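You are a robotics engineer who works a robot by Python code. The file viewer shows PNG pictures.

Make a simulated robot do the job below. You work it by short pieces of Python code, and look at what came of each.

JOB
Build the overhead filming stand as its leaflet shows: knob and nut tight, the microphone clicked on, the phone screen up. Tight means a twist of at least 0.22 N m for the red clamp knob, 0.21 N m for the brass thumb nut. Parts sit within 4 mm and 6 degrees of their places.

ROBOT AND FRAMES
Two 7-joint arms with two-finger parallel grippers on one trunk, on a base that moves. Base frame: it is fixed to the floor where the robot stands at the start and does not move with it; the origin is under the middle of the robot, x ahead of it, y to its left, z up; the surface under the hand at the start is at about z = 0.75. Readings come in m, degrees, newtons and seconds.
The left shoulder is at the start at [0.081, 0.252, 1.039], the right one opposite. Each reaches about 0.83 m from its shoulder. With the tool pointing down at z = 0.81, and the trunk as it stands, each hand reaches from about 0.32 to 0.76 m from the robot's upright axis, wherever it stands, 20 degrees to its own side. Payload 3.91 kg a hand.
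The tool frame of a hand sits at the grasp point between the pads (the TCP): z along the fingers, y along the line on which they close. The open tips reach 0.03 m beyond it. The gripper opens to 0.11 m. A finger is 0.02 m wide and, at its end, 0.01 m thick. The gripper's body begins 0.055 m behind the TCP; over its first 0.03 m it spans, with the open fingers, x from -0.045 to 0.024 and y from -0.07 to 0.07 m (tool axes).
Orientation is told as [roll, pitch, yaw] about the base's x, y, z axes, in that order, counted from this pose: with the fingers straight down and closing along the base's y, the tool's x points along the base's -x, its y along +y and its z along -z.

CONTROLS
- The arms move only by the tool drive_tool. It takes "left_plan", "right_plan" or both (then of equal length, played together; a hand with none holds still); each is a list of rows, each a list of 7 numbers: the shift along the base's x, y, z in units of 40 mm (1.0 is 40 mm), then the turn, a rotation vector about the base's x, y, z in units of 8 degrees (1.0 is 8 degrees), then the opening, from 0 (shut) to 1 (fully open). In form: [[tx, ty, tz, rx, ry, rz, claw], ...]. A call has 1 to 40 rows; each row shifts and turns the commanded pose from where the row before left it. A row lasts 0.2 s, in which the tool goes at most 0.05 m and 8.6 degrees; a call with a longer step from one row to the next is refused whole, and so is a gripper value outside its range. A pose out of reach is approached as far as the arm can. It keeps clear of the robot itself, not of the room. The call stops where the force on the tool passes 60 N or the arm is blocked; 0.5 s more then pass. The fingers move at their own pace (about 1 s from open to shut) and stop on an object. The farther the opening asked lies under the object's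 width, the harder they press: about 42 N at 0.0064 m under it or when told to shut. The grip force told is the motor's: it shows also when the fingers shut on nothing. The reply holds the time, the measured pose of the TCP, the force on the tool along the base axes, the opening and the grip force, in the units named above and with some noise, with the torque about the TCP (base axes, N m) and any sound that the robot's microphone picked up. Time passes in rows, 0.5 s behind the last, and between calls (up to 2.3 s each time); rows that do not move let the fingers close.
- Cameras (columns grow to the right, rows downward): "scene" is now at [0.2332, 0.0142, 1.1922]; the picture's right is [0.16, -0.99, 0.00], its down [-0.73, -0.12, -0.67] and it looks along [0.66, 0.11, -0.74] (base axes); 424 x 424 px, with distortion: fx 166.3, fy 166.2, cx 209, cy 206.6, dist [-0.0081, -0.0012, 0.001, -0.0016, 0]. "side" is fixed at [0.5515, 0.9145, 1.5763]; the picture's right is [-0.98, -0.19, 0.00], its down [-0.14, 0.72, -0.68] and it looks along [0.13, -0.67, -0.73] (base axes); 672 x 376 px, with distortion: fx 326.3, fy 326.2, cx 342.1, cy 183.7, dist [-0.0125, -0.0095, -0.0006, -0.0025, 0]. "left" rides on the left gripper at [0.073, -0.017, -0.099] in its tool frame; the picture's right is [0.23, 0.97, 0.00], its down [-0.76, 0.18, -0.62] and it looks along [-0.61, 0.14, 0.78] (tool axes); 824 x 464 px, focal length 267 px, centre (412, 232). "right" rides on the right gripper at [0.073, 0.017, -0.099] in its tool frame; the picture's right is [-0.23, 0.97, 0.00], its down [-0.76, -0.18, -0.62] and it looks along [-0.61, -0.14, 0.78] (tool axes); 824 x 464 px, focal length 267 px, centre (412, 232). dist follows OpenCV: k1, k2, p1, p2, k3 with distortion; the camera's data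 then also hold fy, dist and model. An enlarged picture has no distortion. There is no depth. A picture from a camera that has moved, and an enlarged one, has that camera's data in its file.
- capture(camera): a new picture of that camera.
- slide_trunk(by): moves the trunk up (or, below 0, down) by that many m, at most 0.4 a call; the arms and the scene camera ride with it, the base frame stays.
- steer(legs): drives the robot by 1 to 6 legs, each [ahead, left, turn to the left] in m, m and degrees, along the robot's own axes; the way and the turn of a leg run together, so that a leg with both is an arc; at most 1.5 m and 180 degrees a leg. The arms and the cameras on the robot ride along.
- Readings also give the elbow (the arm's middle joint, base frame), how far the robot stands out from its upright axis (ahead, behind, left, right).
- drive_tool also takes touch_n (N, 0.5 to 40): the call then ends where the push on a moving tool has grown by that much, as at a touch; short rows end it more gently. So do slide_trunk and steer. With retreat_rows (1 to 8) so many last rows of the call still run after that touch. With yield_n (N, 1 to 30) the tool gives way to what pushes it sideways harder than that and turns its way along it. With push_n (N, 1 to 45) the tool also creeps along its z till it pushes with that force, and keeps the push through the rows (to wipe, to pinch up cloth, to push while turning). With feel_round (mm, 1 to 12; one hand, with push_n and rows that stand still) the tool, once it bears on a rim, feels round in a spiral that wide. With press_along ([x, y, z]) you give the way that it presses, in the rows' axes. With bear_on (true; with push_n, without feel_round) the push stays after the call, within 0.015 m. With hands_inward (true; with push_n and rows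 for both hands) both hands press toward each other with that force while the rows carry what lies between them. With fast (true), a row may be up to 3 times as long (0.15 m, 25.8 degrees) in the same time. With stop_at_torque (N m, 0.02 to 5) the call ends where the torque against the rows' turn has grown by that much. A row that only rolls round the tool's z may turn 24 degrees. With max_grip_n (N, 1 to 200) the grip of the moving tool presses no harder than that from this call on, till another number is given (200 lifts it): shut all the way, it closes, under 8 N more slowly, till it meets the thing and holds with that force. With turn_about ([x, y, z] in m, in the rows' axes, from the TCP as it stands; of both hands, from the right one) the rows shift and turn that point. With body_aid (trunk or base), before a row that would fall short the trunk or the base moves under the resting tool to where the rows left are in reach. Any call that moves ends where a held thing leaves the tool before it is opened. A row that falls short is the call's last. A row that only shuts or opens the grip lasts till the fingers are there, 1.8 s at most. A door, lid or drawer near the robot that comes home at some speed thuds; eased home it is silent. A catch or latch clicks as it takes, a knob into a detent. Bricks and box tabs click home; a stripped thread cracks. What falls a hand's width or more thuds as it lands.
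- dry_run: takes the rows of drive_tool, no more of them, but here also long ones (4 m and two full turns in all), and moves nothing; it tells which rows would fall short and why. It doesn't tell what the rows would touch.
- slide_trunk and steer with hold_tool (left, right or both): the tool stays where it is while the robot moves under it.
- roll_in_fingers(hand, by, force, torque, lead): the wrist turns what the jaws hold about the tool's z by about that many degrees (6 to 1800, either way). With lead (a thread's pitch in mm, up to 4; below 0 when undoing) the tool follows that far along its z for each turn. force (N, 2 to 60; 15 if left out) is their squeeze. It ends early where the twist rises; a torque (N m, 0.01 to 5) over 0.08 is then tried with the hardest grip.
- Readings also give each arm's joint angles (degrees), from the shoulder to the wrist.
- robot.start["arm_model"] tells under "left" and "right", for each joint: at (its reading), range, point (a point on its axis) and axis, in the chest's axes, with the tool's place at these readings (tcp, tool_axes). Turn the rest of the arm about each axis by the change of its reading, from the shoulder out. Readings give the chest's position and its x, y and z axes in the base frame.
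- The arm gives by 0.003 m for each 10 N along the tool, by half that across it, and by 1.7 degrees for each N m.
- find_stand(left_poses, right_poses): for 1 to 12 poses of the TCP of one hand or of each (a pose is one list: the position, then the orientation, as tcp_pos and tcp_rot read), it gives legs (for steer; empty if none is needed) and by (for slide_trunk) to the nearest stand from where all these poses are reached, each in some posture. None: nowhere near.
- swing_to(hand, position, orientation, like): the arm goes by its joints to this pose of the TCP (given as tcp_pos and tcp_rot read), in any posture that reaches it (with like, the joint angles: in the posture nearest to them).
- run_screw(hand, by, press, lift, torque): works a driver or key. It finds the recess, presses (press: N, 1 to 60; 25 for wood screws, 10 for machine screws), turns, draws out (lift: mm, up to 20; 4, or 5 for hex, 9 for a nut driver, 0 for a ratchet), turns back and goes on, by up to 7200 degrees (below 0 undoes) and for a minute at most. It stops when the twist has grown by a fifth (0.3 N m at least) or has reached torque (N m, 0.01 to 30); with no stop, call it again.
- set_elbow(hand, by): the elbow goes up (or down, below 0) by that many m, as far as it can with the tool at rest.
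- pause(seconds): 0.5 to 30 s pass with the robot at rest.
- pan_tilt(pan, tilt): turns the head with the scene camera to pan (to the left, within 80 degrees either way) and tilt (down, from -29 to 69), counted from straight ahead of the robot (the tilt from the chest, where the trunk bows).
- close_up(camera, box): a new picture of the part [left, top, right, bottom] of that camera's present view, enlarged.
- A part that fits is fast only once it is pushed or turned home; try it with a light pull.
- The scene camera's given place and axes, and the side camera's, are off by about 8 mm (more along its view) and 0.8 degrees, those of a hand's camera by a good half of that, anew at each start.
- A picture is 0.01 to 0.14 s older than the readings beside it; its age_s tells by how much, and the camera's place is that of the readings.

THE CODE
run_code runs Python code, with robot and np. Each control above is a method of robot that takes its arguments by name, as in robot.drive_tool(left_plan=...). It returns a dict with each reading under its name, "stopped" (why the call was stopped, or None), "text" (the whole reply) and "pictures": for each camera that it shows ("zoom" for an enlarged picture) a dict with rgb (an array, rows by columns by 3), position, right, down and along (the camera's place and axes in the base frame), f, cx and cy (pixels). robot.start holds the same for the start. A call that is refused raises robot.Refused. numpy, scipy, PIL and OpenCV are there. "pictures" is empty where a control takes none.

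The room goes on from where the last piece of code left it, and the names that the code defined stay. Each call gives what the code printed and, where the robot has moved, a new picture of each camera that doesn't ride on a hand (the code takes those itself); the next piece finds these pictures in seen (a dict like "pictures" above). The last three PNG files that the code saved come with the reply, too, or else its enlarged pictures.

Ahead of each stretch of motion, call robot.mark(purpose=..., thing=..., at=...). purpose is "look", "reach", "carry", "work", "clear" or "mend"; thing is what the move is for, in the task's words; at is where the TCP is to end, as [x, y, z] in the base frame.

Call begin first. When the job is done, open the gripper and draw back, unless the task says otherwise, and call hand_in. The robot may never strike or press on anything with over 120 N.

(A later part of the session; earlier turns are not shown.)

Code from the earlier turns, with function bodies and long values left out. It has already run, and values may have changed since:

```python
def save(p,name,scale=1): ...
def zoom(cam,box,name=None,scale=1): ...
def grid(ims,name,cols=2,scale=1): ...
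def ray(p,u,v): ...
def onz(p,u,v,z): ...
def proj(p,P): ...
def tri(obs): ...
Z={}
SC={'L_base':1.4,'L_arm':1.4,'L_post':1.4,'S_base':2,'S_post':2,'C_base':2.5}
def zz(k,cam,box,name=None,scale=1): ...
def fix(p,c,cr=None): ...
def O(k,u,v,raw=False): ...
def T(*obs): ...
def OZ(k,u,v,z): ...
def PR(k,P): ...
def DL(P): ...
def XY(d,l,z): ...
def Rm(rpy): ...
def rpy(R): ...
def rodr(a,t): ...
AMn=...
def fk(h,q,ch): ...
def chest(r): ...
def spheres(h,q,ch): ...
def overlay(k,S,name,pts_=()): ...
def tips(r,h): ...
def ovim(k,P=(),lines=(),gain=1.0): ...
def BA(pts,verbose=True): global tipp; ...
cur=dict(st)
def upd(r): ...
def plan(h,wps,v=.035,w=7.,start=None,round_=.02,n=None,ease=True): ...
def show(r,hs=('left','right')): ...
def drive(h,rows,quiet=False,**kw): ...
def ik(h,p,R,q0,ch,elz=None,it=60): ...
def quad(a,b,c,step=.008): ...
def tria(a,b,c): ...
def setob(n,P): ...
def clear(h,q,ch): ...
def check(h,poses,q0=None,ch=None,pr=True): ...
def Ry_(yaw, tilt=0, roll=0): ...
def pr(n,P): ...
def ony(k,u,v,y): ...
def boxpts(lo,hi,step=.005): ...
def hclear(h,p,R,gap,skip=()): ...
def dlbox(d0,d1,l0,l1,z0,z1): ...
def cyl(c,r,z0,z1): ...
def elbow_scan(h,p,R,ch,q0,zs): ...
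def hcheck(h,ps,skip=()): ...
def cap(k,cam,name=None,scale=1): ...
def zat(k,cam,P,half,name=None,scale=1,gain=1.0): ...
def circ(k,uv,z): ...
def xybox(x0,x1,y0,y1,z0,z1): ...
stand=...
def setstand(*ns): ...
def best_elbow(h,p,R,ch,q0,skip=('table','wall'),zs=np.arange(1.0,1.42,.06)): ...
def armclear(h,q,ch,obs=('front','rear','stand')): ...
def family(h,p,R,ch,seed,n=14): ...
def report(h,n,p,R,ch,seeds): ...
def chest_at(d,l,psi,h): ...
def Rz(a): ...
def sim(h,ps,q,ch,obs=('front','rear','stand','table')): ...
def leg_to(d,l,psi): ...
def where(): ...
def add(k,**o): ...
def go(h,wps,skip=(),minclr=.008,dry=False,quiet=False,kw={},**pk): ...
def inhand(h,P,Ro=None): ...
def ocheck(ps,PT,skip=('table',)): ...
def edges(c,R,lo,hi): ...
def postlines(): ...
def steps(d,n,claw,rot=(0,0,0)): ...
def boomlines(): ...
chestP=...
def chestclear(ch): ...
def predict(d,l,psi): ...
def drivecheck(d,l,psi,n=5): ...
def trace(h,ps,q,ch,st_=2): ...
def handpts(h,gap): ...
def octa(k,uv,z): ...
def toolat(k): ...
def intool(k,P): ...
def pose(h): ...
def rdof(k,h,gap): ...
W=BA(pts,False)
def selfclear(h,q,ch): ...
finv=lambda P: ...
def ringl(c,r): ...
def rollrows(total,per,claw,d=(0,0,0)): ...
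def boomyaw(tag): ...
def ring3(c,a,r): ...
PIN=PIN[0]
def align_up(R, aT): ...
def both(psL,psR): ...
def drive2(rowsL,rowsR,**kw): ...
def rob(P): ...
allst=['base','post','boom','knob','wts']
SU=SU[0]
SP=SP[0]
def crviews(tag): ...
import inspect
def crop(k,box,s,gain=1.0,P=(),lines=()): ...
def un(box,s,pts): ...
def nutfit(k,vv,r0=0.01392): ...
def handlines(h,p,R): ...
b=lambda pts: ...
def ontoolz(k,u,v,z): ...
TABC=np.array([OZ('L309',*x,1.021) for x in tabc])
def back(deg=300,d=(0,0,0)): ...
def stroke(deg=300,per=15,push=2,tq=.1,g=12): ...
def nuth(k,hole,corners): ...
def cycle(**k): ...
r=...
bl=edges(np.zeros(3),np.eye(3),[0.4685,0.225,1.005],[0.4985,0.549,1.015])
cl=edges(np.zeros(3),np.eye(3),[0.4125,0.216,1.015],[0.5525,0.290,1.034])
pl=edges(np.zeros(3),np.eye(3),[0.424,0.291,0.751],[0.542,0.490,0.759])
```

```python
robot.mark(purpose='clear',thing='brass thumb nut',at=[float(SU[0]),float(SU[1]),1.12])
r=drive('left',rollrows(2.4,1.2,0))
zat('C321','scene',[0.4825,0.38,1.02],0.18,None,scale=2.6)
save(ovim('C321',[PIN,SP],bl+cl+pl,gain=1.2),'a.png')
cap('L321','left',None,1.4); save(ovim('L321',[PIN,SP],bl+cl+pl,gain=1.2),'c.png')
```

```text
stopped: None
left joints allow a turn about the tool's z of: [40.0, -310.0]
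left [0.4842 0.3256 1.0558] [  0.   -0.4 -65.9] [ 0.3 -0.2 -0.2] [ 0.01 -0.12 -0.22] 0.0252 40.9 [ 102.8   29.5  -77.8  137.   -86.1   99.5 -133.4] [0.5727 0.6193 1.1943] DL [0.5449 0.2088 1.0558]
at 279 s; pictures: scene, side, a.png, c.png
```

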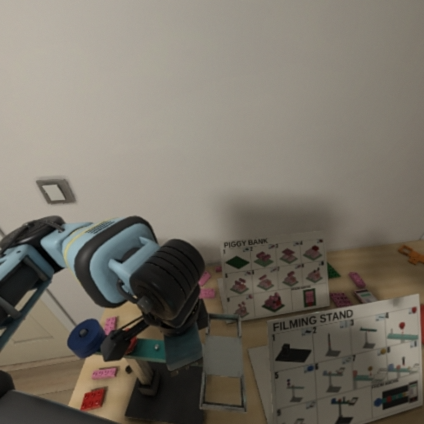

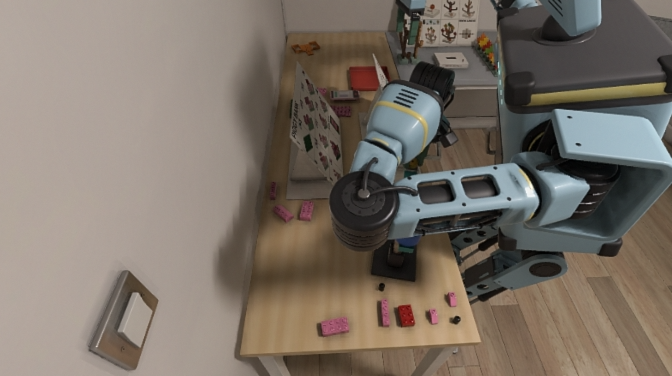

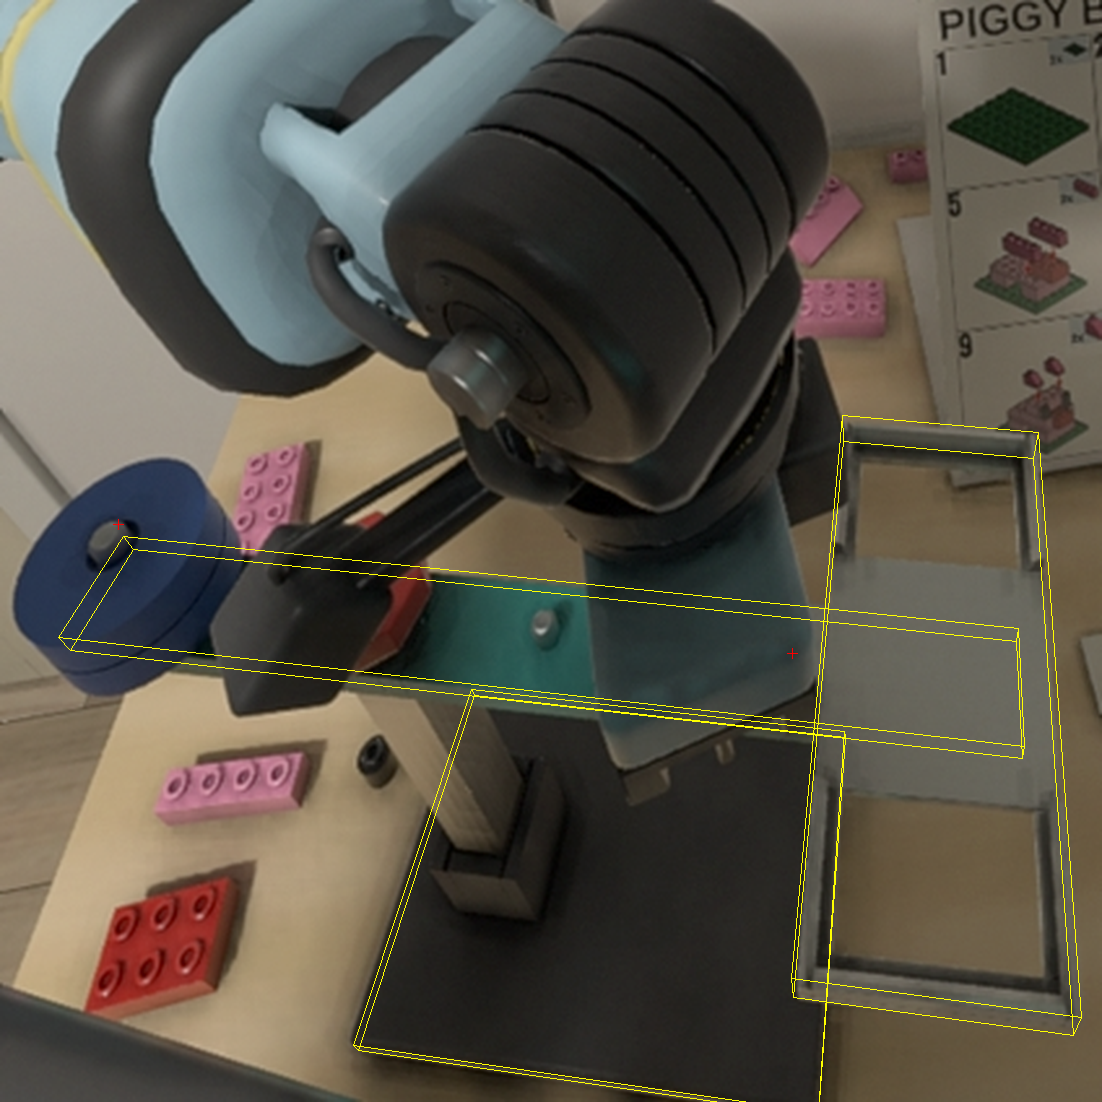

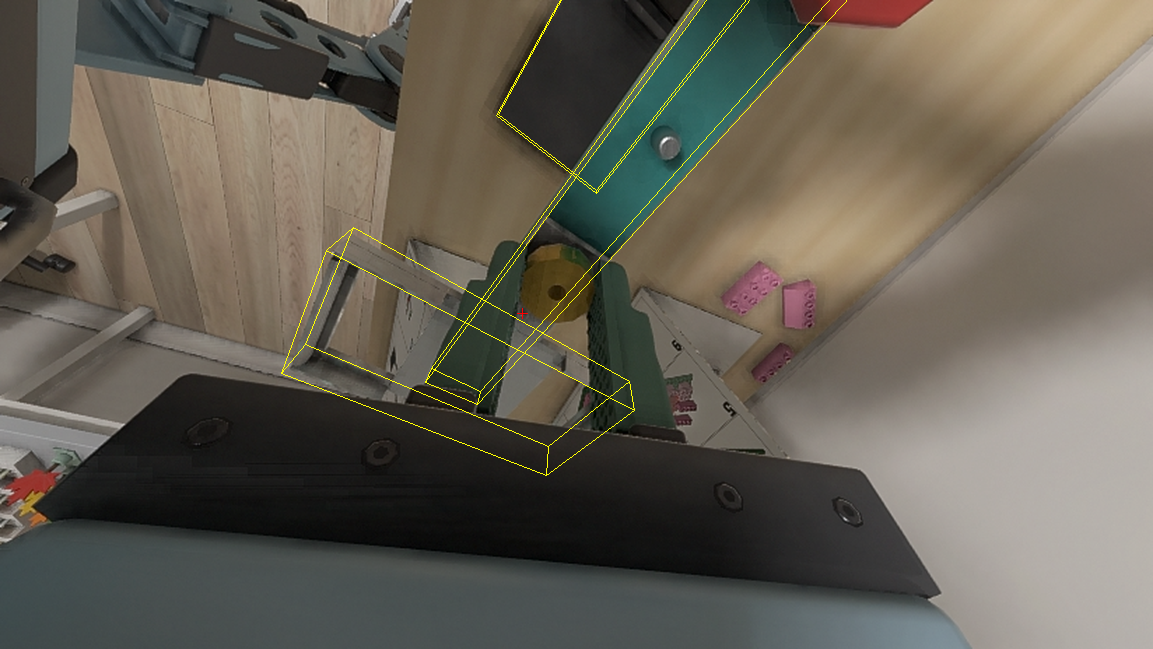

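```python
import cv2
def cen(k,uv,w=22):
    a=Z[k]['rgb'].astype(float); u,v=[int(x/SC[k]) for x in uv]; s=a[v-w:v+w,u-w:u+w]; m=(s[...,0]>0.62*s[...,1])&(s.sum(2)>150); yy,xx=np.nonzero(m); return (xx.mean()+u-w+.5)*SC[k]-.5,(yy.mean()+v-w+.5)*SC[k]-.5
A=cv2.cvtColor(Z['L320']['rgb'],cv2.COLOR_RGB2GRAY).astype(np.float32);B=cv2.cvtColor(Z['L321']['rgb'],cv2.COLOR_RGB2GRAY).astype(np.float32)
for nm,(u,v,w) in dict(pin=(476,103,18),knob=(590,12,11),nut=(397,205,22),tab=(395,160,10)).items():
    print(nm,cv2.phaseCorrelate(A[v-w:v+w,u-w:u+w].copy(),B[v-w:v+w,u-w:u+w].copy(),cv2.createHanningWindow((2*w,2*w),cv2.CV_32F)))
grid([crop('L320',(480,0,940,340),2),crop('L321',(480,0,940,340),2)],'a.png')
a=ontoolz('L320',667,144,.029); print(a, np.linalg.norm(ontoolz('L320',668.4,144,.029)-a))
```

```text
pin ((0.08468928802922804, -0.003400110926470745), 0.9401506799974559)
knob ((0.12520805843512228, 0.11349375336371281), 0.9350289553403854)
nut ((0.4887764609483085, 0.35731309364376074), 0.9392383430622242)
tab ((-0.09741483881641244, -0.23512717181536225), 1.104985535144806)
[0.0525 0.0225 0.029 ] 0.00042080387032933234
at 279 s; pictures: a.png
```

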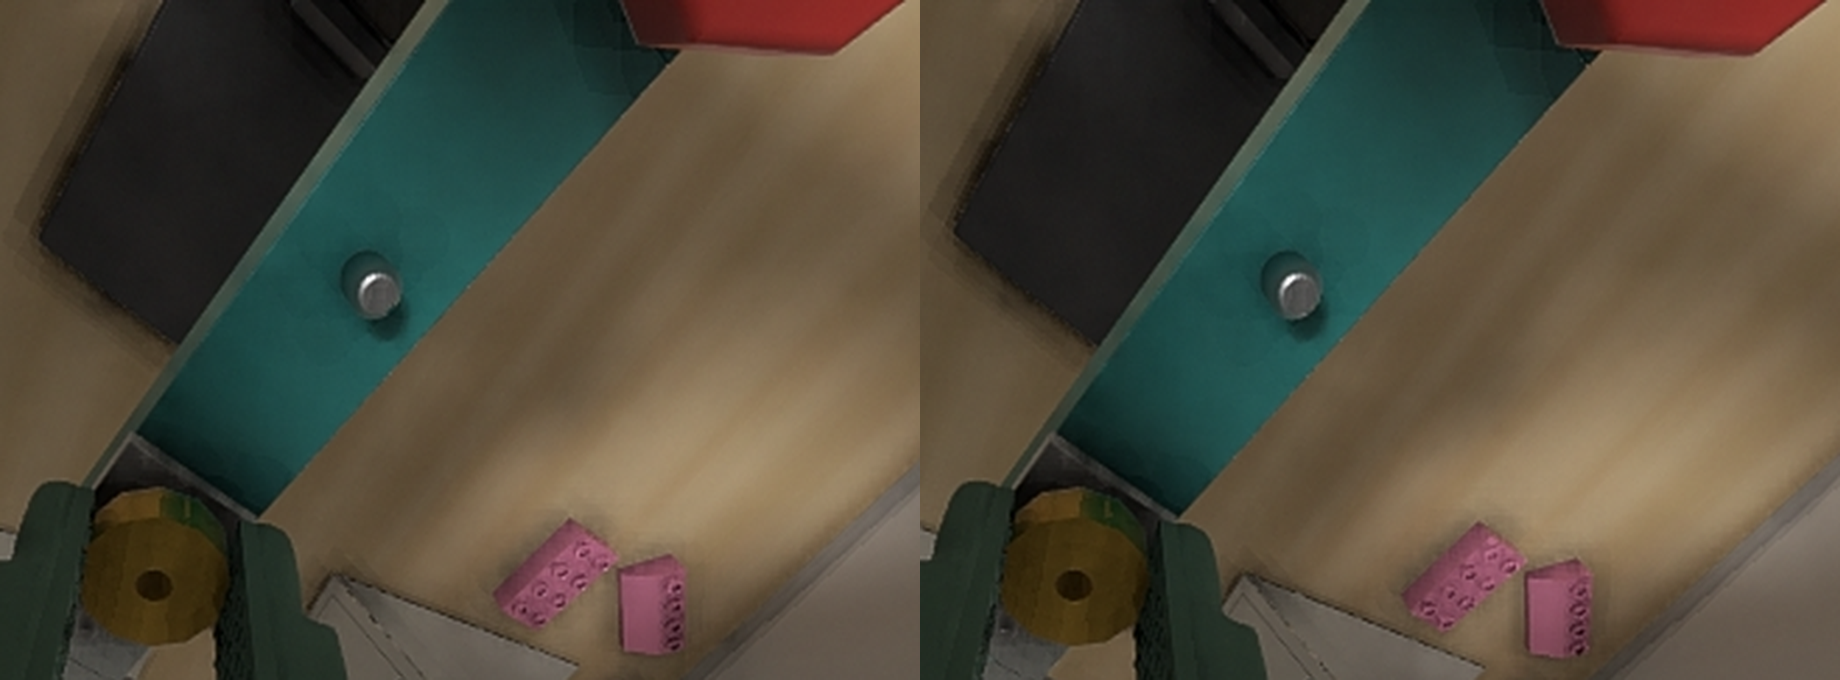

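```python
r=drive('left',[[0,0,0,0,0,0,0.42]])
mh=W['michead']; print(mh,{k:W[k] for k in W if k.startswith('p')})
zat('S322','side',mh-[0,0,.03],0.06,None,scale=1.5); zat('C322','scene',mh-[0,0,.03],0.06,None,scale=1.5); zat('R322','right',mh-[0,0,.03],0.06,None,scale=1.2)
grid([ovim('S322',gain=1.3),ovim('C322',gain=1.3),ovim('R322',gain=1.3)],'a.png')
cap('R323','right','b.png',1.4)
zat('C323','scene',XY(0.50,-0.25,0.88),0.11,None,scale=2.6); save(ovim('C323',gain=1.3),'c.png')
print([k for k in Z if not k[1:].isdigit()])
```

```text
stopped: None
left joints allow a turn about the tool's z of: [40.0, -310.0]
left [0.4843 0.3256 1.0558] [ -0.4  -0.3 -65.4] [ 0.5 -0.6  0.6] [ 0.02  0.02 -0.02] 0.0456 0.0 [ 102.7   29.6  -77.7  136.8  -85.8   99.4 -133.3] [0.5692 0.6177 1.1914] DL [0.5449 0.2088 1.0558]
[ 0.5414 -0.379   0.8108] {'pin_s': array([0.6647, 0.3457, 0.7739]), 'p1': array([0.6106, 0.1932, 0.7739]), 'p2': array([0.6312, 0.1979, 0.774 ]), 'pdot': array([ 0.7164, -0.3559,  0.772 ]), 'pc1': array([ 0.6983, -0.3306,  0.772 ]), 'pc2': array([ 0.7113, -0.3866,  0.7721]), 'pc3': array([ 0.7221, -0.325 ,  0.7719]), 'ps1': array([0.4724, 0.4492, 1.0713]), 'ps2': array([0.4945, 0.4277, 1.0712]), 'pst': array([0.4834, 0.4383, 1.0993])}
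['L_base', 'L_arm', 'L_post', 'S_base', 'S_post', 'C_base', 'S_mid', 'C_mid', 'R_full', 'S_far', 'S_cr', 'L_lf', 'S_rob', 'S_wr', 'C_wr', 'S_top', 'C_t1', 'C_t2', 'C_t3', 'C_t4', 'S_t1', 'L_t1', 'L_t2', 'R_t1', 'R_t2', 'C_r', 'C_low', 'R_mic', 'S_wall', 'R1w', 'R1p', 'S_ph', 'R2w', 'R3w', 'C2s', 'C2p', 'C2a', 'L3p', 'C3p', 'L4p', 'L5p', 'C4p', 'C6t', 'S6t', 'Lx', 'Rx', 'L_now', 'R_now', 'C38c', 'S38c', 'L40f']
at 280 s; pictures: scene, side, b.png, c.png
```

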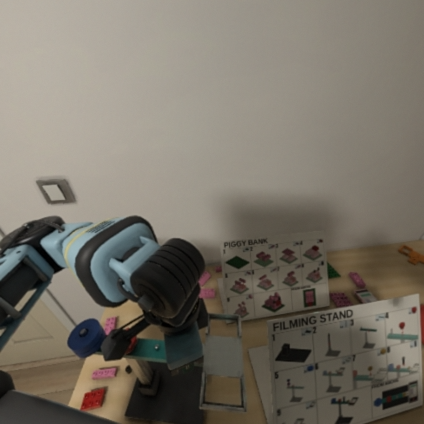

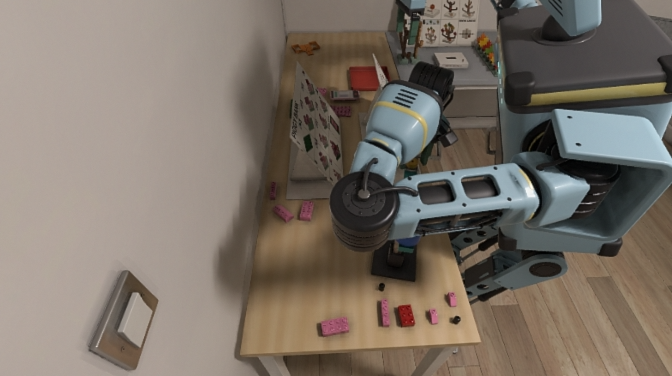

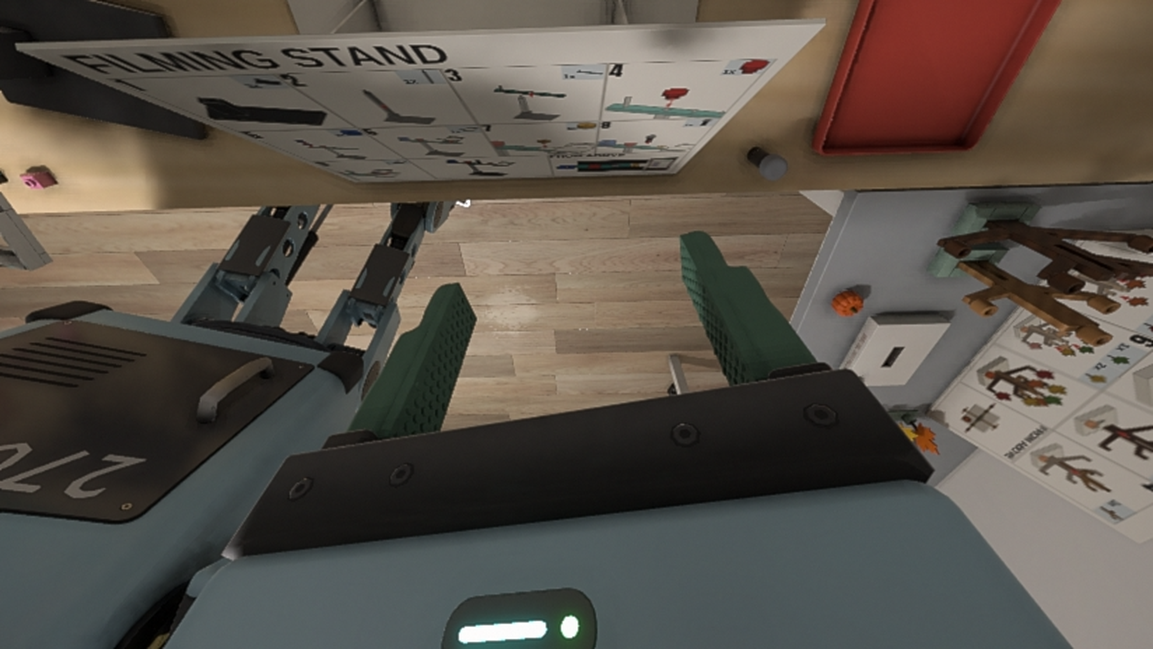

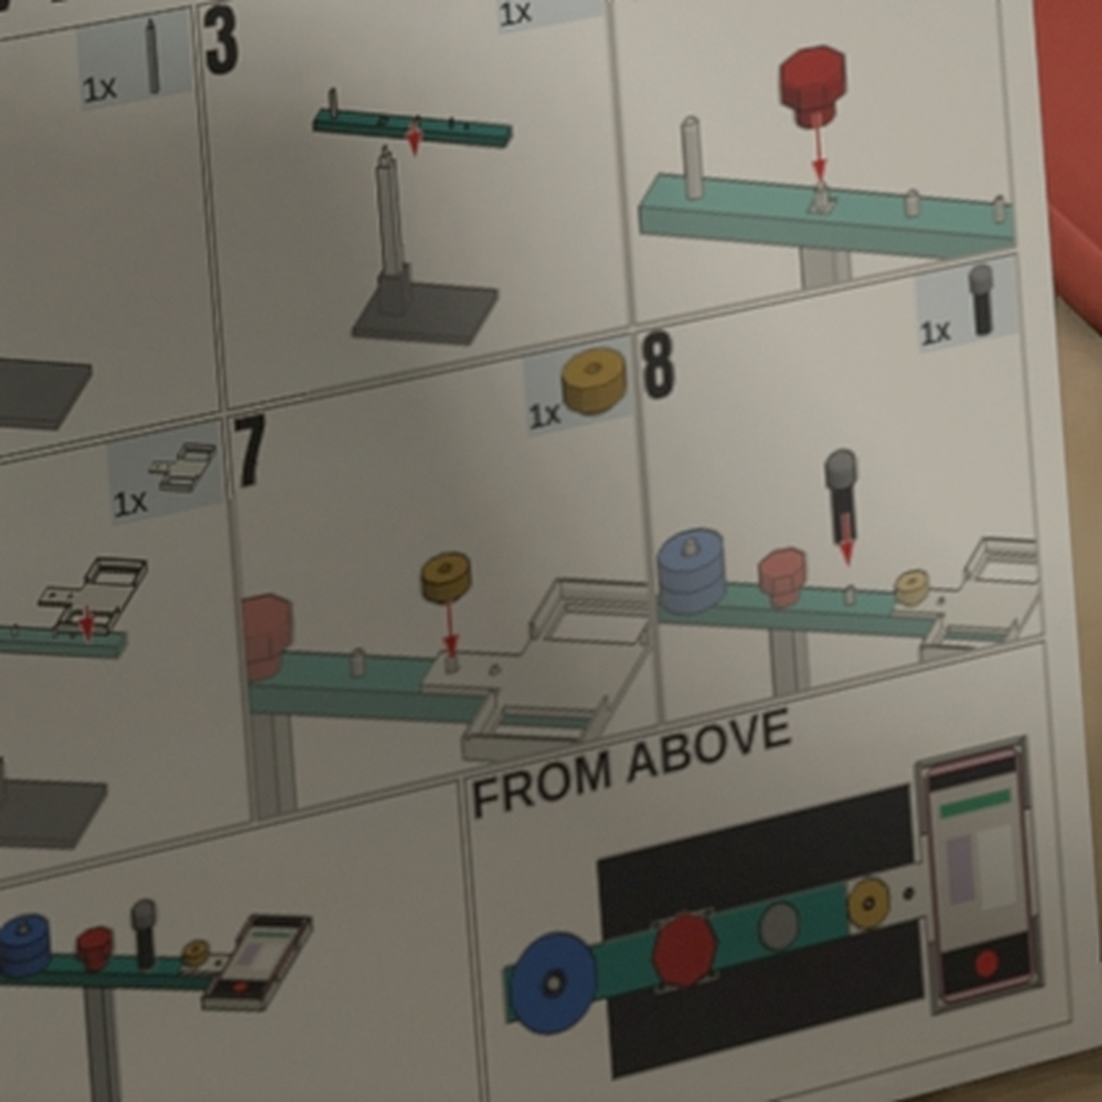

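```python
grid([ovim('S322',gain=1.3),ovim('C322',gain=1.3)],'a.png')
zat('R322','right',mh-[0,0,.02],0.04,None,scale=1.4); save(ovim('R322',[mh],gain=1.5),'b.png')
save(ovim('R_mic',[mh],gain=1.5),'c.png'); print(Z['R_mic']['position'],SC['R_mic'])
```

```text
[0.4246 0.0221 1.1368] 1.3
at 280 s; pictures: b.png, c.png
```

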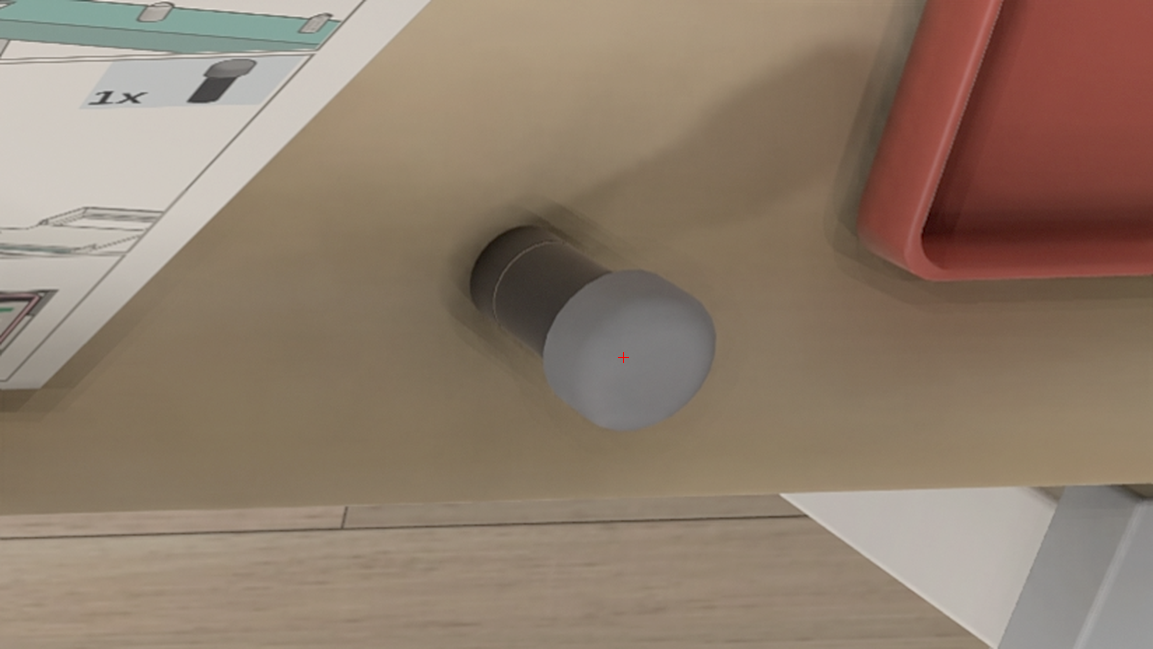

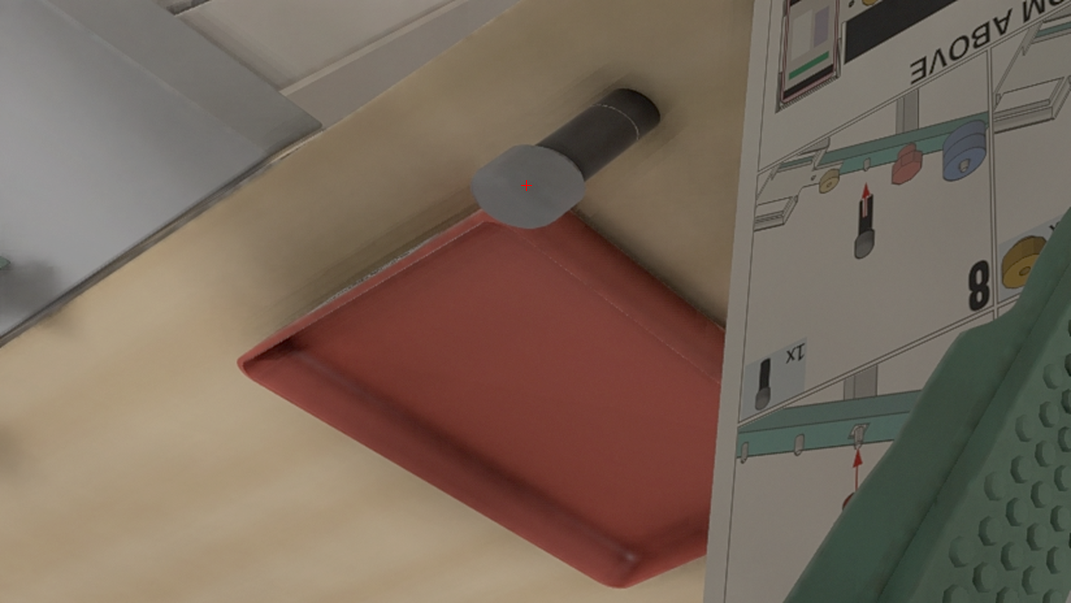

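```python
c1=circ('R322',[(487,316),(473,298),(471,275),(483,248),(505,231),(528,226),(548,231)],0.751); print(c1)
c2=circ('R_mic',[(607,95),(622,88),(640,92),(655,104),(660,117),(655,127)],0.751); print(c2)
for z in(.762,.764,.766): print(z,circ('R322',[(497,322),(494,300),(503,272),(525,250),(555,240)],z),circ('R_mic',[(600,103),(620,109),(635,122),(639,138)],z))
def rings(c,prof): return [ring3(np.array([c[0],c[1],z]),np.array([0,0,1.]),r)[0] for z,r in prof]
mc=np.array([0.5414,-0.379])
prof=[(0.751,.0085),(0.799,.0125),(0.814,.0125),(0.821,.007)]
grid([crop('R322',(420,180,760,470),3,1.5,lines=rings(mc,prof)),crop('R_mic',(440,50,700,270),4,1.5,lines=rings(mc,prof))],'a.png')
```

```text
(array([ 0.5423, -0.3806,  0.751 ]), np.float64(0.009316951375640849), np.float64(0.00022303488919915397))
(array([ 0.5427, -0.3809,  0.751 ]), np.float64(0.009501063863153912), np.float64(0.00035190120369926053))
0.762 (array([ 0.5419, -0.3824,  0.762 ]), np.float64(0.00979544865803298), np.float64(0.00012637065372798212)) (array([ 0.5433, -0.3829,  0.762 ]), np.float64(0.009541152646738533), np.float64(1.9540691849928224e-05))
0.764 (array([ 0.5422, -0.3814,  0.764 ]), np.float64(0.009756173696858534), np.float64(0.00012586396919058752)) (array([ 0.5427, -0.3808,  0.764 ]), np.float64(0.00949064451744922), np.float64(1.9437249049986116e-05))
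0.766 (array([ 0.5425, -0.3804,  0.766 ]), np.float64(0.009716898735617643), np.float64(0.0001253572846151331)) (array([ 0.542 , -0.3786,  0.766 ]), np.float64(0.009440136388229827), np.float64(1.933380622171077e-05))
at 280 s; pictures: none, as the robot has not moved
```

```python
mc=np.array([0.5425,-0.3808])
prof=[(0.751,.0095),(0.801,.0125),(0.815,.0125),(0.823,.007)]
grid([crop('R322',(420,180,760,470),3,1.5,lines=rings(mc,prof)),crop('R_mic',(440,50,700,270),4,1.5,lines=rings(mc,prof))],'m1.png')
print(DL(np.r_[mc,0.8]))
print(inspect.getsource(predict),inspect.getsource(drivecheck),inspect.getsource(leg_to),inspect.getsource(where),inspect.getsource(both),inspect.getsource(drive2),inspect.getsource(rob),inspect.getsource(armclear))
```

```text
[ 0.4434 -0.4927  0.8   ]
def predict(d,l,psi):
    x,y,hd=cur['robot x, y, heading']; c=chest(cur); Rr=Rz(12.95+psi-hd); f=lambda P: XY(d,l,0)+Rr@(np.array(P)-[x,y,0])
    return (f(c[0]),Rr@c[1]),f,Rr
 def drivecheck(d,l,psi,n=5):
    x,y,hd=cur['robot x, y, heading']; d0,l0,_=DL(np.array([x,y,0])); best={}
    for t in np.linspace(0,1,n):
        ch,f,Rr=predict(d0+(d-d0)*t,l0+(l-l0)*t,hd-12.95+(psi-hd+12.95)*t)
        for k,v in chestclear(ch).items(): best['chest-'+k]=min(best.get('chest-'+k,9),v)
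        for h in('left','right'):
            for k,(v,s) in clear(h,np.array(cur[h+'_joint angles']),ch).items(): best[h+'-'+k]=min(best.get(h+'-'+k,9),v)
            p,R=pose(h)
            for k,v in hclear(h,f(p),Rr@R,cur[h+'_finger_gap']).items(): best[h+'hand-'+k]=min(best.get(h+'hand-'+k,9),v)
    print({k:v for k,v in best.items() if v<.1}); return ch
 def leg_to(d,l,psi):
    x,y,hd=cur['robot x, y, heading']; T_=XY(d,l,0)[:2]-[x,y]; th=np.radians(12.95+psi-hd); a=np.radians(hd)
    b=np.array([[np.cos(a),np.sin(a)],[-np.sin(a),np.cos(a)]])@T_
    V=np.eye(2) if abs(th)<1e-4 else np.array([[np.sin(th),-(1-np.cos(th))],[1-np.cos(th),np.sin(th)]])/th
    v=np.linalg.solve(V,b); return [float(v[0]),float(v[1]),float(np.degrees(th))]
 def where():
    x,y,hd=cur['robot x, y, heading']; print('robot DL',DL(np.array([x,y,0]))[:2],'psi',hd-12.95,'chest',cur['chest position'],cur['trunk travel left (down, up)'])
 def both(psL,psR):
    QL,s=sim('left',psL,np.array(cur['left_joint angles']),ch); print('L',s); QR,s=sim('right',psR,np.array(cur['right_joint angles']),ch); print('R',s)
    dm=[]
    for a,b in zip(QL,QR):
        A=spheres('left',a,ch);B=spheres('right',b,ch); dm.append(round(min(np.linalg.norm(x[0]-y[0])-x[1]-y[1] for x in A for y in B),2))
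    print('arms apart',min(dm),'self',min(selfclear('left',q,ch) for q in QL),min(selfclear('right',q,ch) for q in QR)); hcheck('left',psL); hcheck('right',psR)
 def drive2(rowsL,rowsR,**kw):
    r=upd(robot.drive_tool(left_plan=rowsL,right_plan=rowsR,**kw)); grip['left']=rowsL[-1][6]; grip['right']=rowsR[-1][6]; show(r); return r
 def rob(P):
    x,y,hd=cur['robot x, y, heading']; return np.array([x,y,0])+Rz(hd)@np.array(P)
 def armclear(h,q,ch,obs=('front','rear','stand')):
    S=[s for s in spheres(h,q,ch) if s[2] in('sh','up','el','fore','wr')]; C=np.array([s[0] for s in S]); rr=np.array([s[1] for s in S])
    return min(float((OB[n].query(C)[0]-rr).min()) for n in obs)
at 280 s; pictures: none, as the robot has not moved
```

```python
save(crop('R322',(420,180,760,470),3,1.5,lines=rings(mc,prof)),'a.png'); save(crop('R_mic',(440,50,700,270),4,1.5,lines=rings(mc,prof)),'b.png')
```

```text
at 280 s; pictures: a.png, b.png
```

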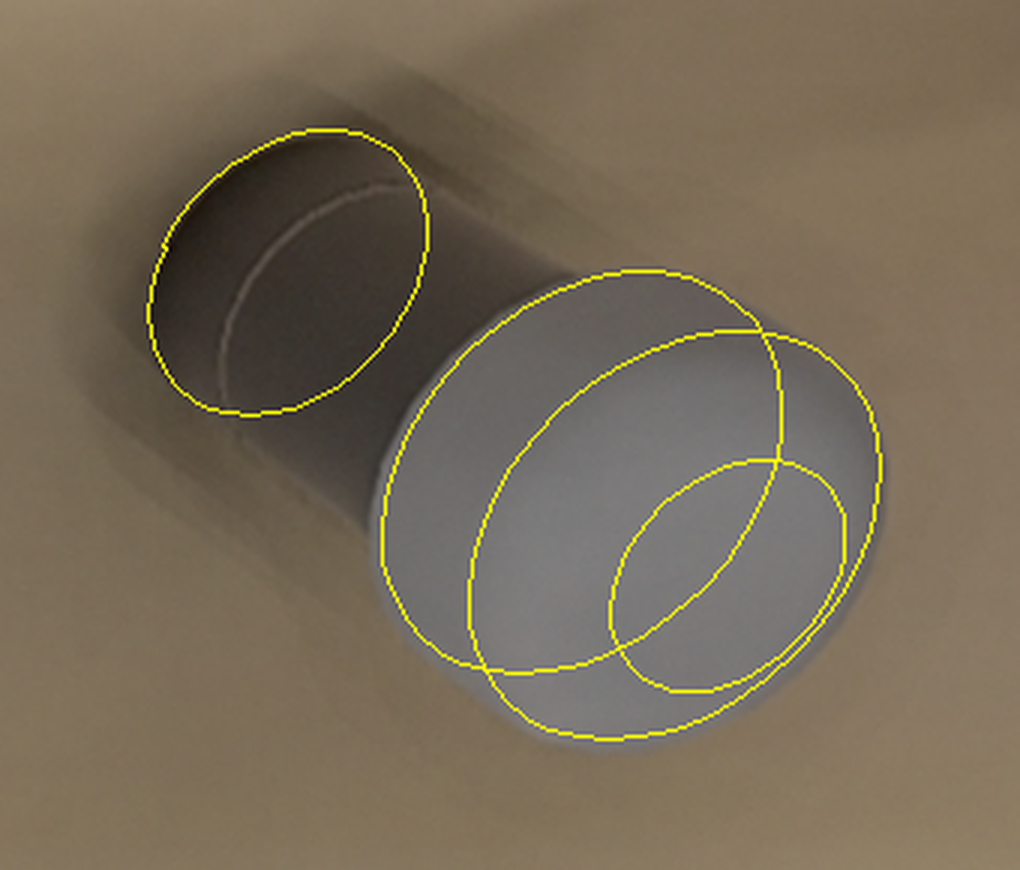

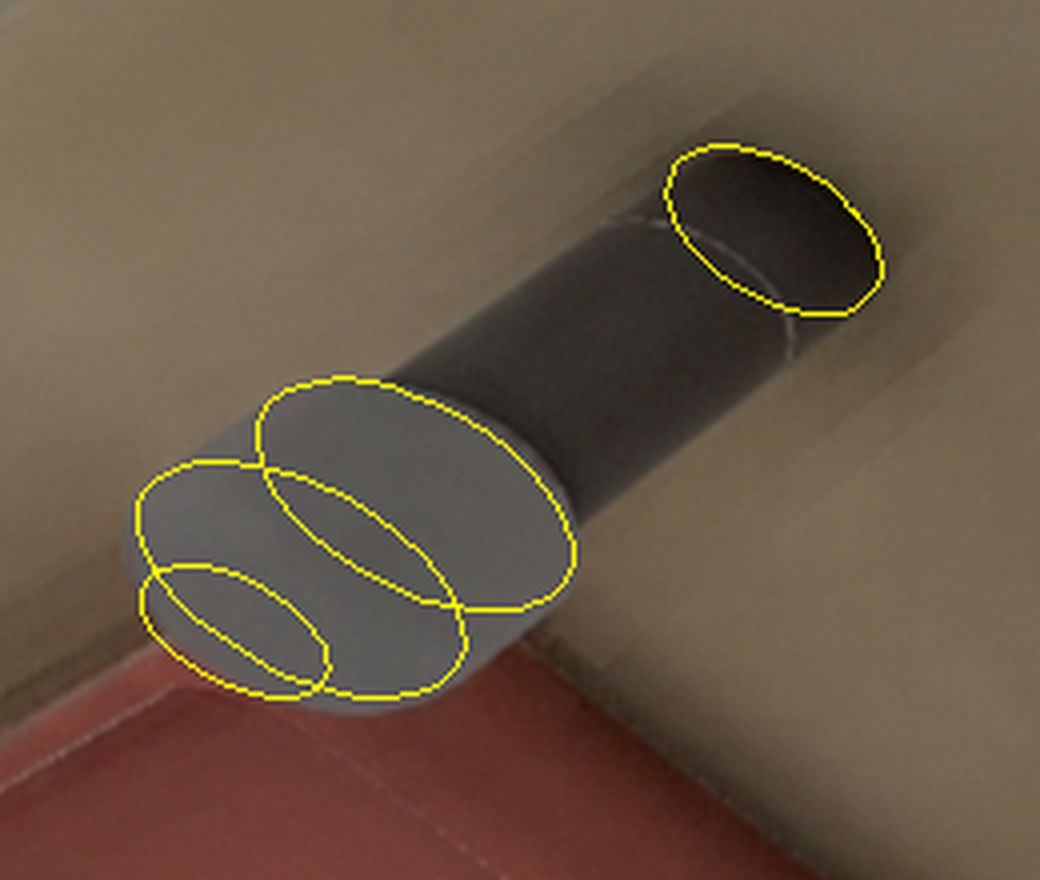

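```python
zz('S324','side',[330,0,672,190],None,1.7); save(ovim('S324',gain=1.4),'a.png')
zz('R324','right',[412,100,824,332],None,1.4); save(ovim('R324',gain=1.4),'b.png')
zz('L324','left',[0,0,412,232],None,1.4); save(ovim('L324',gain=1.5),'c.png')
where(); print(robot.start['stands out']); print(chestP.min(0),chestP.max(0))
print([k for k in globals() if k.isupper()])
```

```text
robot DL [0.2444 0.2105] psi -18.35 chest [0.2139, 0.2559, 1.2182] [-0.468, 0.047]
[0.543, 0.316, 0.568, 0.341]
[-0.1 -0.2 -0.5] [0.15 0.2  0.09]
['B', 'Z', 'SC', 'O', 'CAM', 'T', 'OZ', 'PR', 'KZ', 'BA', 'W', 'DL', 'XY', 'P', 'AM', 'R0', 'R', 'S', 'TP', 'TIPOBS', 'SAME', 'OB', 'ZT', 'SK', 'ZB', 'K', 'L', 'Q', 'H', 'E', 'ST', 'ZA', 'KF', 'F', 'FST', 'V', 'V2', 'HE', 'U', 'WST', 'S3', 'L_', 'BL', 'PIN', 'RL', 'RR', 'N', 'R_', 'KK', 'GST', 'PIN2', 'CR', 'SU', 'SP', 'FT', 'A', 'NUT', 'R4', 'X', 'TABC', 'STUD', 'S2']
at 280 s; pictures: a.png, b.png, c.png
```

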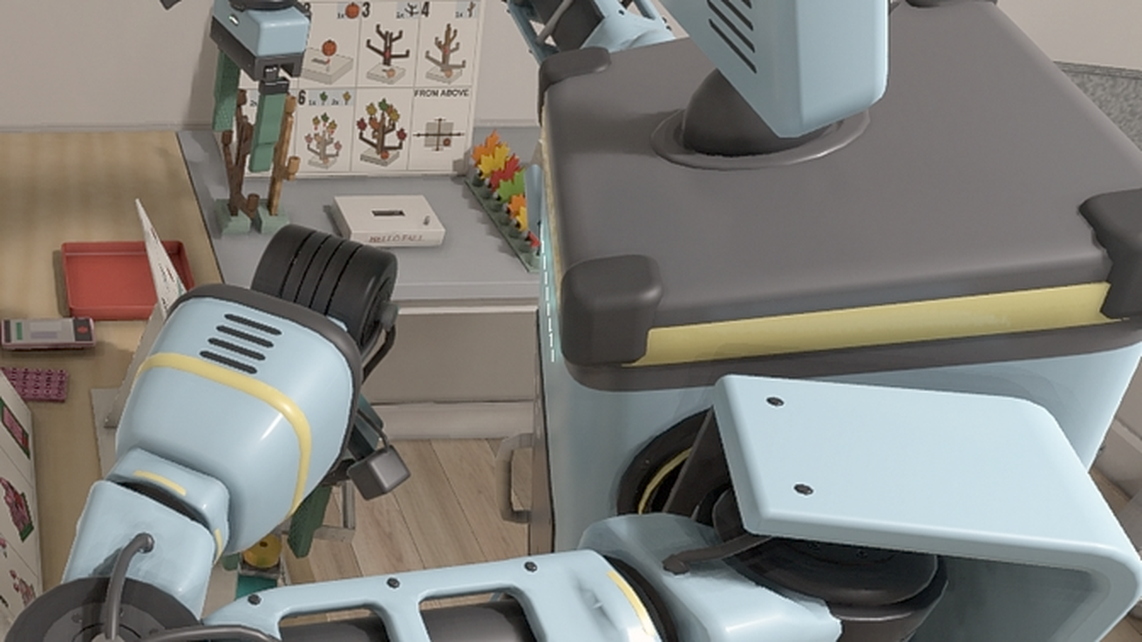

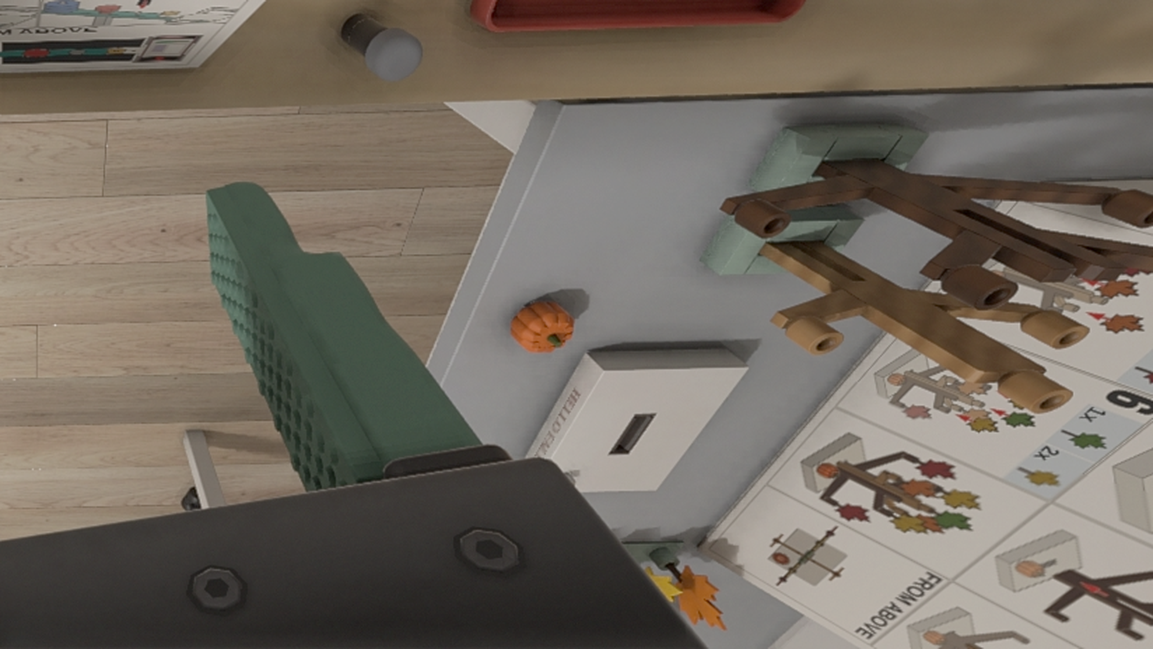

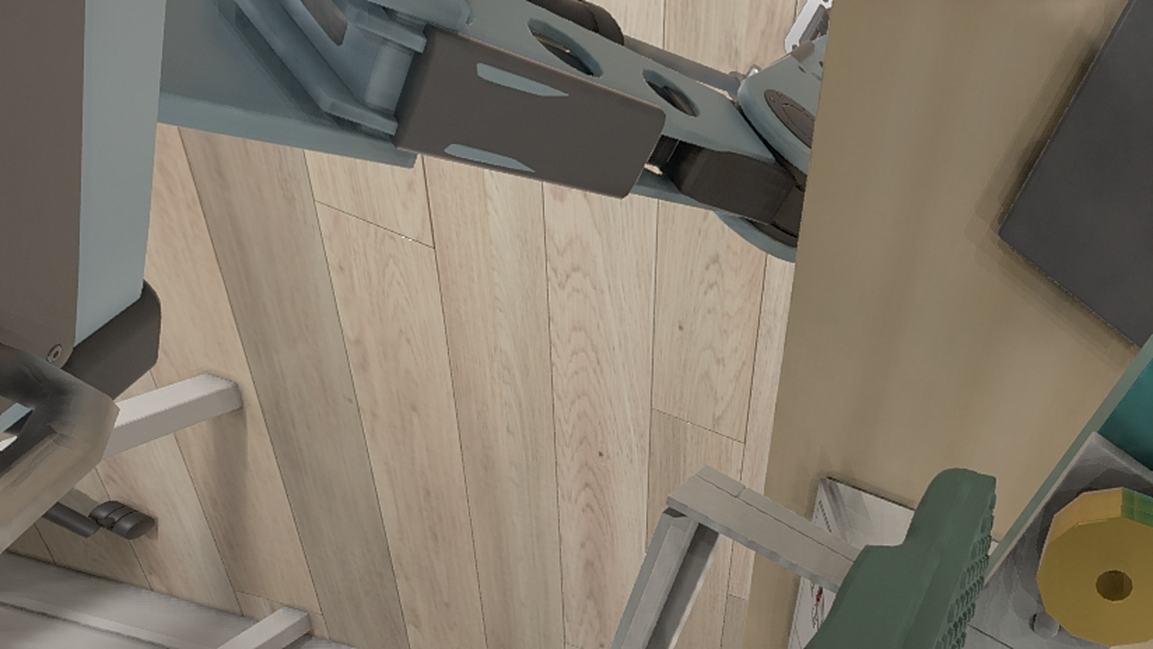

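```python
print('box slot',DL(T(('R324',634,434),('S324',388,213))[0]),T(('R324',634,434),('S324',388,213))[1])
for z in(.72,.735,.75):
    print(z,DL(OZ('R324',562,102,z)).round(3),DL(OZ('R324',443,380,z)).round(3),'| side',DL(OZ('S324',400,299,z)).round(3),DL(OZ('S324',535,297,z)).round(3))
print('leg foot',DL(OZ('L324',235,400,0)).round(3),DL(OZ('R324',195,440,0)).round(3),'caster',DL(OZ('L324',130,530,0)).round(3))
print('robot front wheel',DL(OZ('L324',760,245,0.1)).round(3))
print(AMn['right']['rng'], cur['chest axes'])
try:
    print(robot.find_stand(left_poses=[[0.5425,-0.3808,0.822,0,0,13]],right_poses=[[*XY(0.668,-0.508,0.79),0,0,-167]])['text'])
except Exception as e: print(e)
```

```text
box slot [ 0.1011 -0.8241  0.7771] [0.0005, 0.0005]
0.72 [ 0.382 -0.67   0.72 ] [ 0.122 -0.673  0.72 ] | side [ 0.112 -0.66   0.72 ] [-0.101 -0.659  0.72 ]
0.735 [ 0.387 -0.658  0.735] [ 0.135 -0.662  0.735] | side [ 0.123 -0.635  0.735] [-0.086 -0.634  0.735]
0.75 [ 0.392 -0.647  0.75 ] [ 0.147 -0.65   0.75 ] | side [ 0.134 -0.61   0.75 ] [-0.072 -0.609  0.75 ]
leg foot [-0.621 -0.709  0.   ] [-0.646 -0.701  0.   ] caster [-0.856 -1.073  0.   ]
robot front wheel [ 0.14 -0.1   0.1 ]
[[ -66.  170.]
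 [ -23.  147.]
 [-147.  147.]
 [   2.  144.]
 [-164.  164.]
 [-115.  115.]
 [-172.  172.]] [[0.9483, -0.0865, -0.3052], [0.0908, 0.9959, 0.0], [0.304, -0.0277, 0.9523]]
legs: [[0.15, -0.45, 0.0]]
by: 0.0
at 280 s; pictures: scene, side
```

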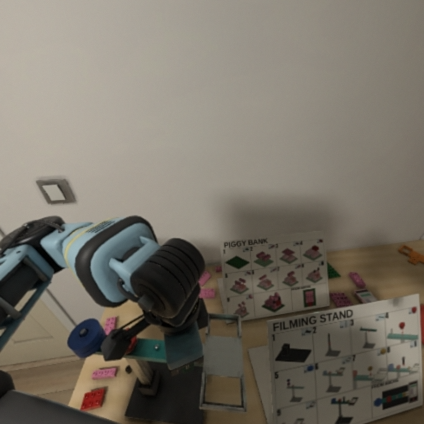

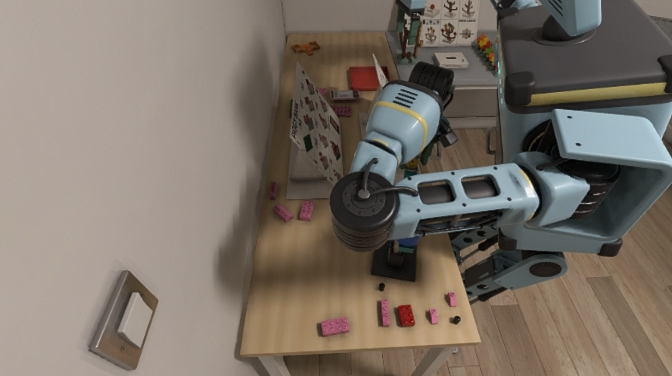

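```python
MIC=np.array([0.5425,-0.3808,0.751])
setob('mic',np.concatenate([cyl(MIC,.0095,.751,.80),cyl(MIC,.013,.80,.822)]))
setob('side',np.concatenate([dlbox(-0.3,0.39,-0.70,-0.655,0.69,0.73),dlbox(0.22,0.38,-0.90,-0.74,0.92,0.96)]))
setob('tray',dlbox(0.42,0.645,-0.62,-0.565,0.751,0.775))
stand['nut']=cyl(SU,.014,1.021,1.037); setstand(*allst,'cradle','nut')
PH=XY(0.668,-0.508,0.772)
qL=np.array(cur['left_joint angles']); qR=np.array(cur['right_joint angles'])
pm=MIC+[0,0,0.071]; pp=PH+[0,0,0.022]
def mg(h,q): r=AMn[h]['rng']; return int(np.minimum(q-r[:,0],r[:,1]-q)[:6].min())
for d,l,psi in[(0.20,-0.33,-18),(0.16,-0.33,-18),(0.20,-0.25,-18),(0.16,-0.25,-18),(0.16,-0.25,-30),(0.20,-0.20,-30),(0.16,-0.33,-5),(0.22,-0.17,-18),(0.12,-0.33,-18)]:
    ch2,f,Rr=predict(d,l,psi); print((d,l,psi),chestclear(ch2))
    for h,p,R,q in(('left',pm,Ry_(0),qL),('right',pp,Ry_(-167),qR)):
        F=family(h,p,R,ch2,q)
        print('   ',h,' '.join('%.2f:%d/%d/%d'%(fk(h,x,ch2)[2][3][2],armclear(h,x,ch2)*1000,selfclear(h,x,ch2)[0]*1000,mg(h,x)) for x in F[::max(1,len(F)//7)]))
```

```text
(0.2, -0.33, -18) {'stand': 0.305, 'front': 0.148, 'table': 0.14}
    left 1.22:39/-10/7 1.17:17/5/13 1.13:-1/16/17 1.08:-11/22/21 1.04:-44/23/23 1.00:-45/19/18 0.96:-37/11/11 0.94:-20/0/5
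    right 1.19:81/20/9 1.16:81/31/19 1.14:82/38/28 1.11:81/43/31 1.07:81/45/32 1.04:81/42/32 1.02:81/37/27 0.99:81/28/22 0.97:82/16/14 0.96:77/3/3
(0.16, -0.33, -18) {'stand': 0.318, 'front': 0.183, 'table': 0.17}
    left 1.25:60/-19/4 1.22:43/-3/10 1.18:26/11/16 1.13:10/22/21 1.09:1/28/24 1.04:-15/29/26 1.00:-15/26/20 0.97:-8/17/13 0.94:5/5/7 0.92:24/-8/3
    right 1.17:81/14/10 1.15:81/21/20 1.12:81/26/22 1.10:81/29/24 1.08:81/30/25 1.05:81/28/25 1.03:81/23/23 1.01:82/16/20 1.00:78/7/11
(0.2, -0.25, -18) {'stand': 0.229, 'front': 0.148, 'table': 0.14}
    left 1.17:28/-11/2 1.13:13/-5/5 1.09:3/-1/8 1.05:-12/-2/10 1.01:-12/-7/10 0.98:-7/-16/10 0.96:6/-28/8 0.95:25/-42/3
    right 1.19:81/40/8 1.17:81/51/18 1.14:81/58/30 1.11:81/63/40 1.08:81/65/41 1.05:81/63/35 1.02:81/58/28 1.00:82/49/23 0.98:78/38/18 0.96:66/25/7
(0.16, -0.25, -18) {'stand': 0.245, 'front': 0.183, 'table': 0.17}
    left 1.17:37/-8/4 1.13:24/-1/8 1.09:16/3/11 1.06:12/2/12 1.02:12/-2/12 0.99:16/-11/11 0.97:24/-23/9 0.95:36/-37/4
    right 1.17:82/32/10 1.15:81/39/20 1.13:81/45/31 1.11:81/48/33 1.08:81/49/34 1.06:82/47/33 1.03:82/43/30 1.01:76/35/26 1.00:67/26/15 0.98:57/15/4
(0.16, -0.25, -30) {'stand': 0.266, 'front': 0.156, 'table': 0.144}
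    left 1.24:56/-14/6 1.21:41/1/12 1.17:23/14/17 1.13:6/23/21 1.09:-3/28/24 1.05:-28/28/25 1.01:-29/24/21 0.98:-24/16/14 0.95:-12/3/9 0.94:7/-12/5
    right 1.11:54/-5/3 1.11:55/-5/5 1.10:57/-4/6 1.09:57/-3/7 1.09:56/-4/7 1.08:54/-5/7 1.07:52/-6/6 1.07:48/-7/4 1.07:44/-8/3
(0.2, -0.2, -30) {'stand': 0.202, 'front': 0.121, 'table': 0.105}
    left 1.20:40/-13/2 1.17:23/-5/6 1.13:7/2/10 1.09:-2/6/13 1.05:-27/6/14 1.02:-27/1/14 0.99:-25/-8/13 0.97:-13/-20/10 0.95:5/-34/3
    right 1.16:68/17/10 1.14:71/23/20 1.12:73/27/23 1.10:74/30/25 1.08:73/30/25 1.06:70/29/25 1.04:64/24/23 1.02:57/17/21 1.01:49/10/11
(0.16, -0.33, -5) {'stand': 0.3, 'front': 0.218, 'table': 0.197}
    left 1.18:41/-9/3 1.13:30/-1/8 1.09:22/4/11 1.05:19/4/13 1.01:20/0/14 0.98:25/-9/13 0.95:33/-22/9 0.94:42/-36/5
    right 1.20:82/50/7 1.18:82/60/18 1.15:82/68/29 1.12:82/74/41 1.09:82/75/42 1.05:81/74/35 1.02:81/69/29 1.00:81/61/23 0.97:81/50/18 0.96:82/36/10
(0.22, -0.17, -18) {'stand': 0.147, 'front': 0.131, 'table': 0.121}
    left 
    right 1.20:81/63/6 1.18:81/73/17 1.15:81/81/29 1.12:81/86/41 1.09:81/87/43 1.06:82/86/37 1.03:82/81/30 1.00:78/74/25 0.98:69/63/20 0.96:58/50/13 0.95:46/34/3
(0.12, -0.33, -18) {'stand': 0.334, 'front': 0.218, 'table': 0.197}
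    left 1.25:64/-13/7 1.22:49/3/13 1.18:36/17/19 1.14:23/28/23 1.09:15/33/26 1.05:11/34/27 1.01:12/30/21 0.98:16/22/14 0.95:24/10/8 0.93:35/-5/4
    right 1.13:74/3/9 1.12:77/5/11 1.11:79/7/13 1.09:79/8/14 1.08:79/8/14 1.07:77/6/13 1.06:74/5/12 1.05:70/1/10 1.05:64/-3/8
at 280 s; pictures: none, as the robot has not moved
```

```python
save(ovim('S_rob',gain=1.4),'a.png'); save(robot.start['pictures']['side'],'b.png',1.8); 
zz('R325','right',[0,100,412,332],None,1.4); save(ovim('R325',gain=1.6),'c.png')
```

```text
at 280 s; pictures: a.png, b.png, c.png
```

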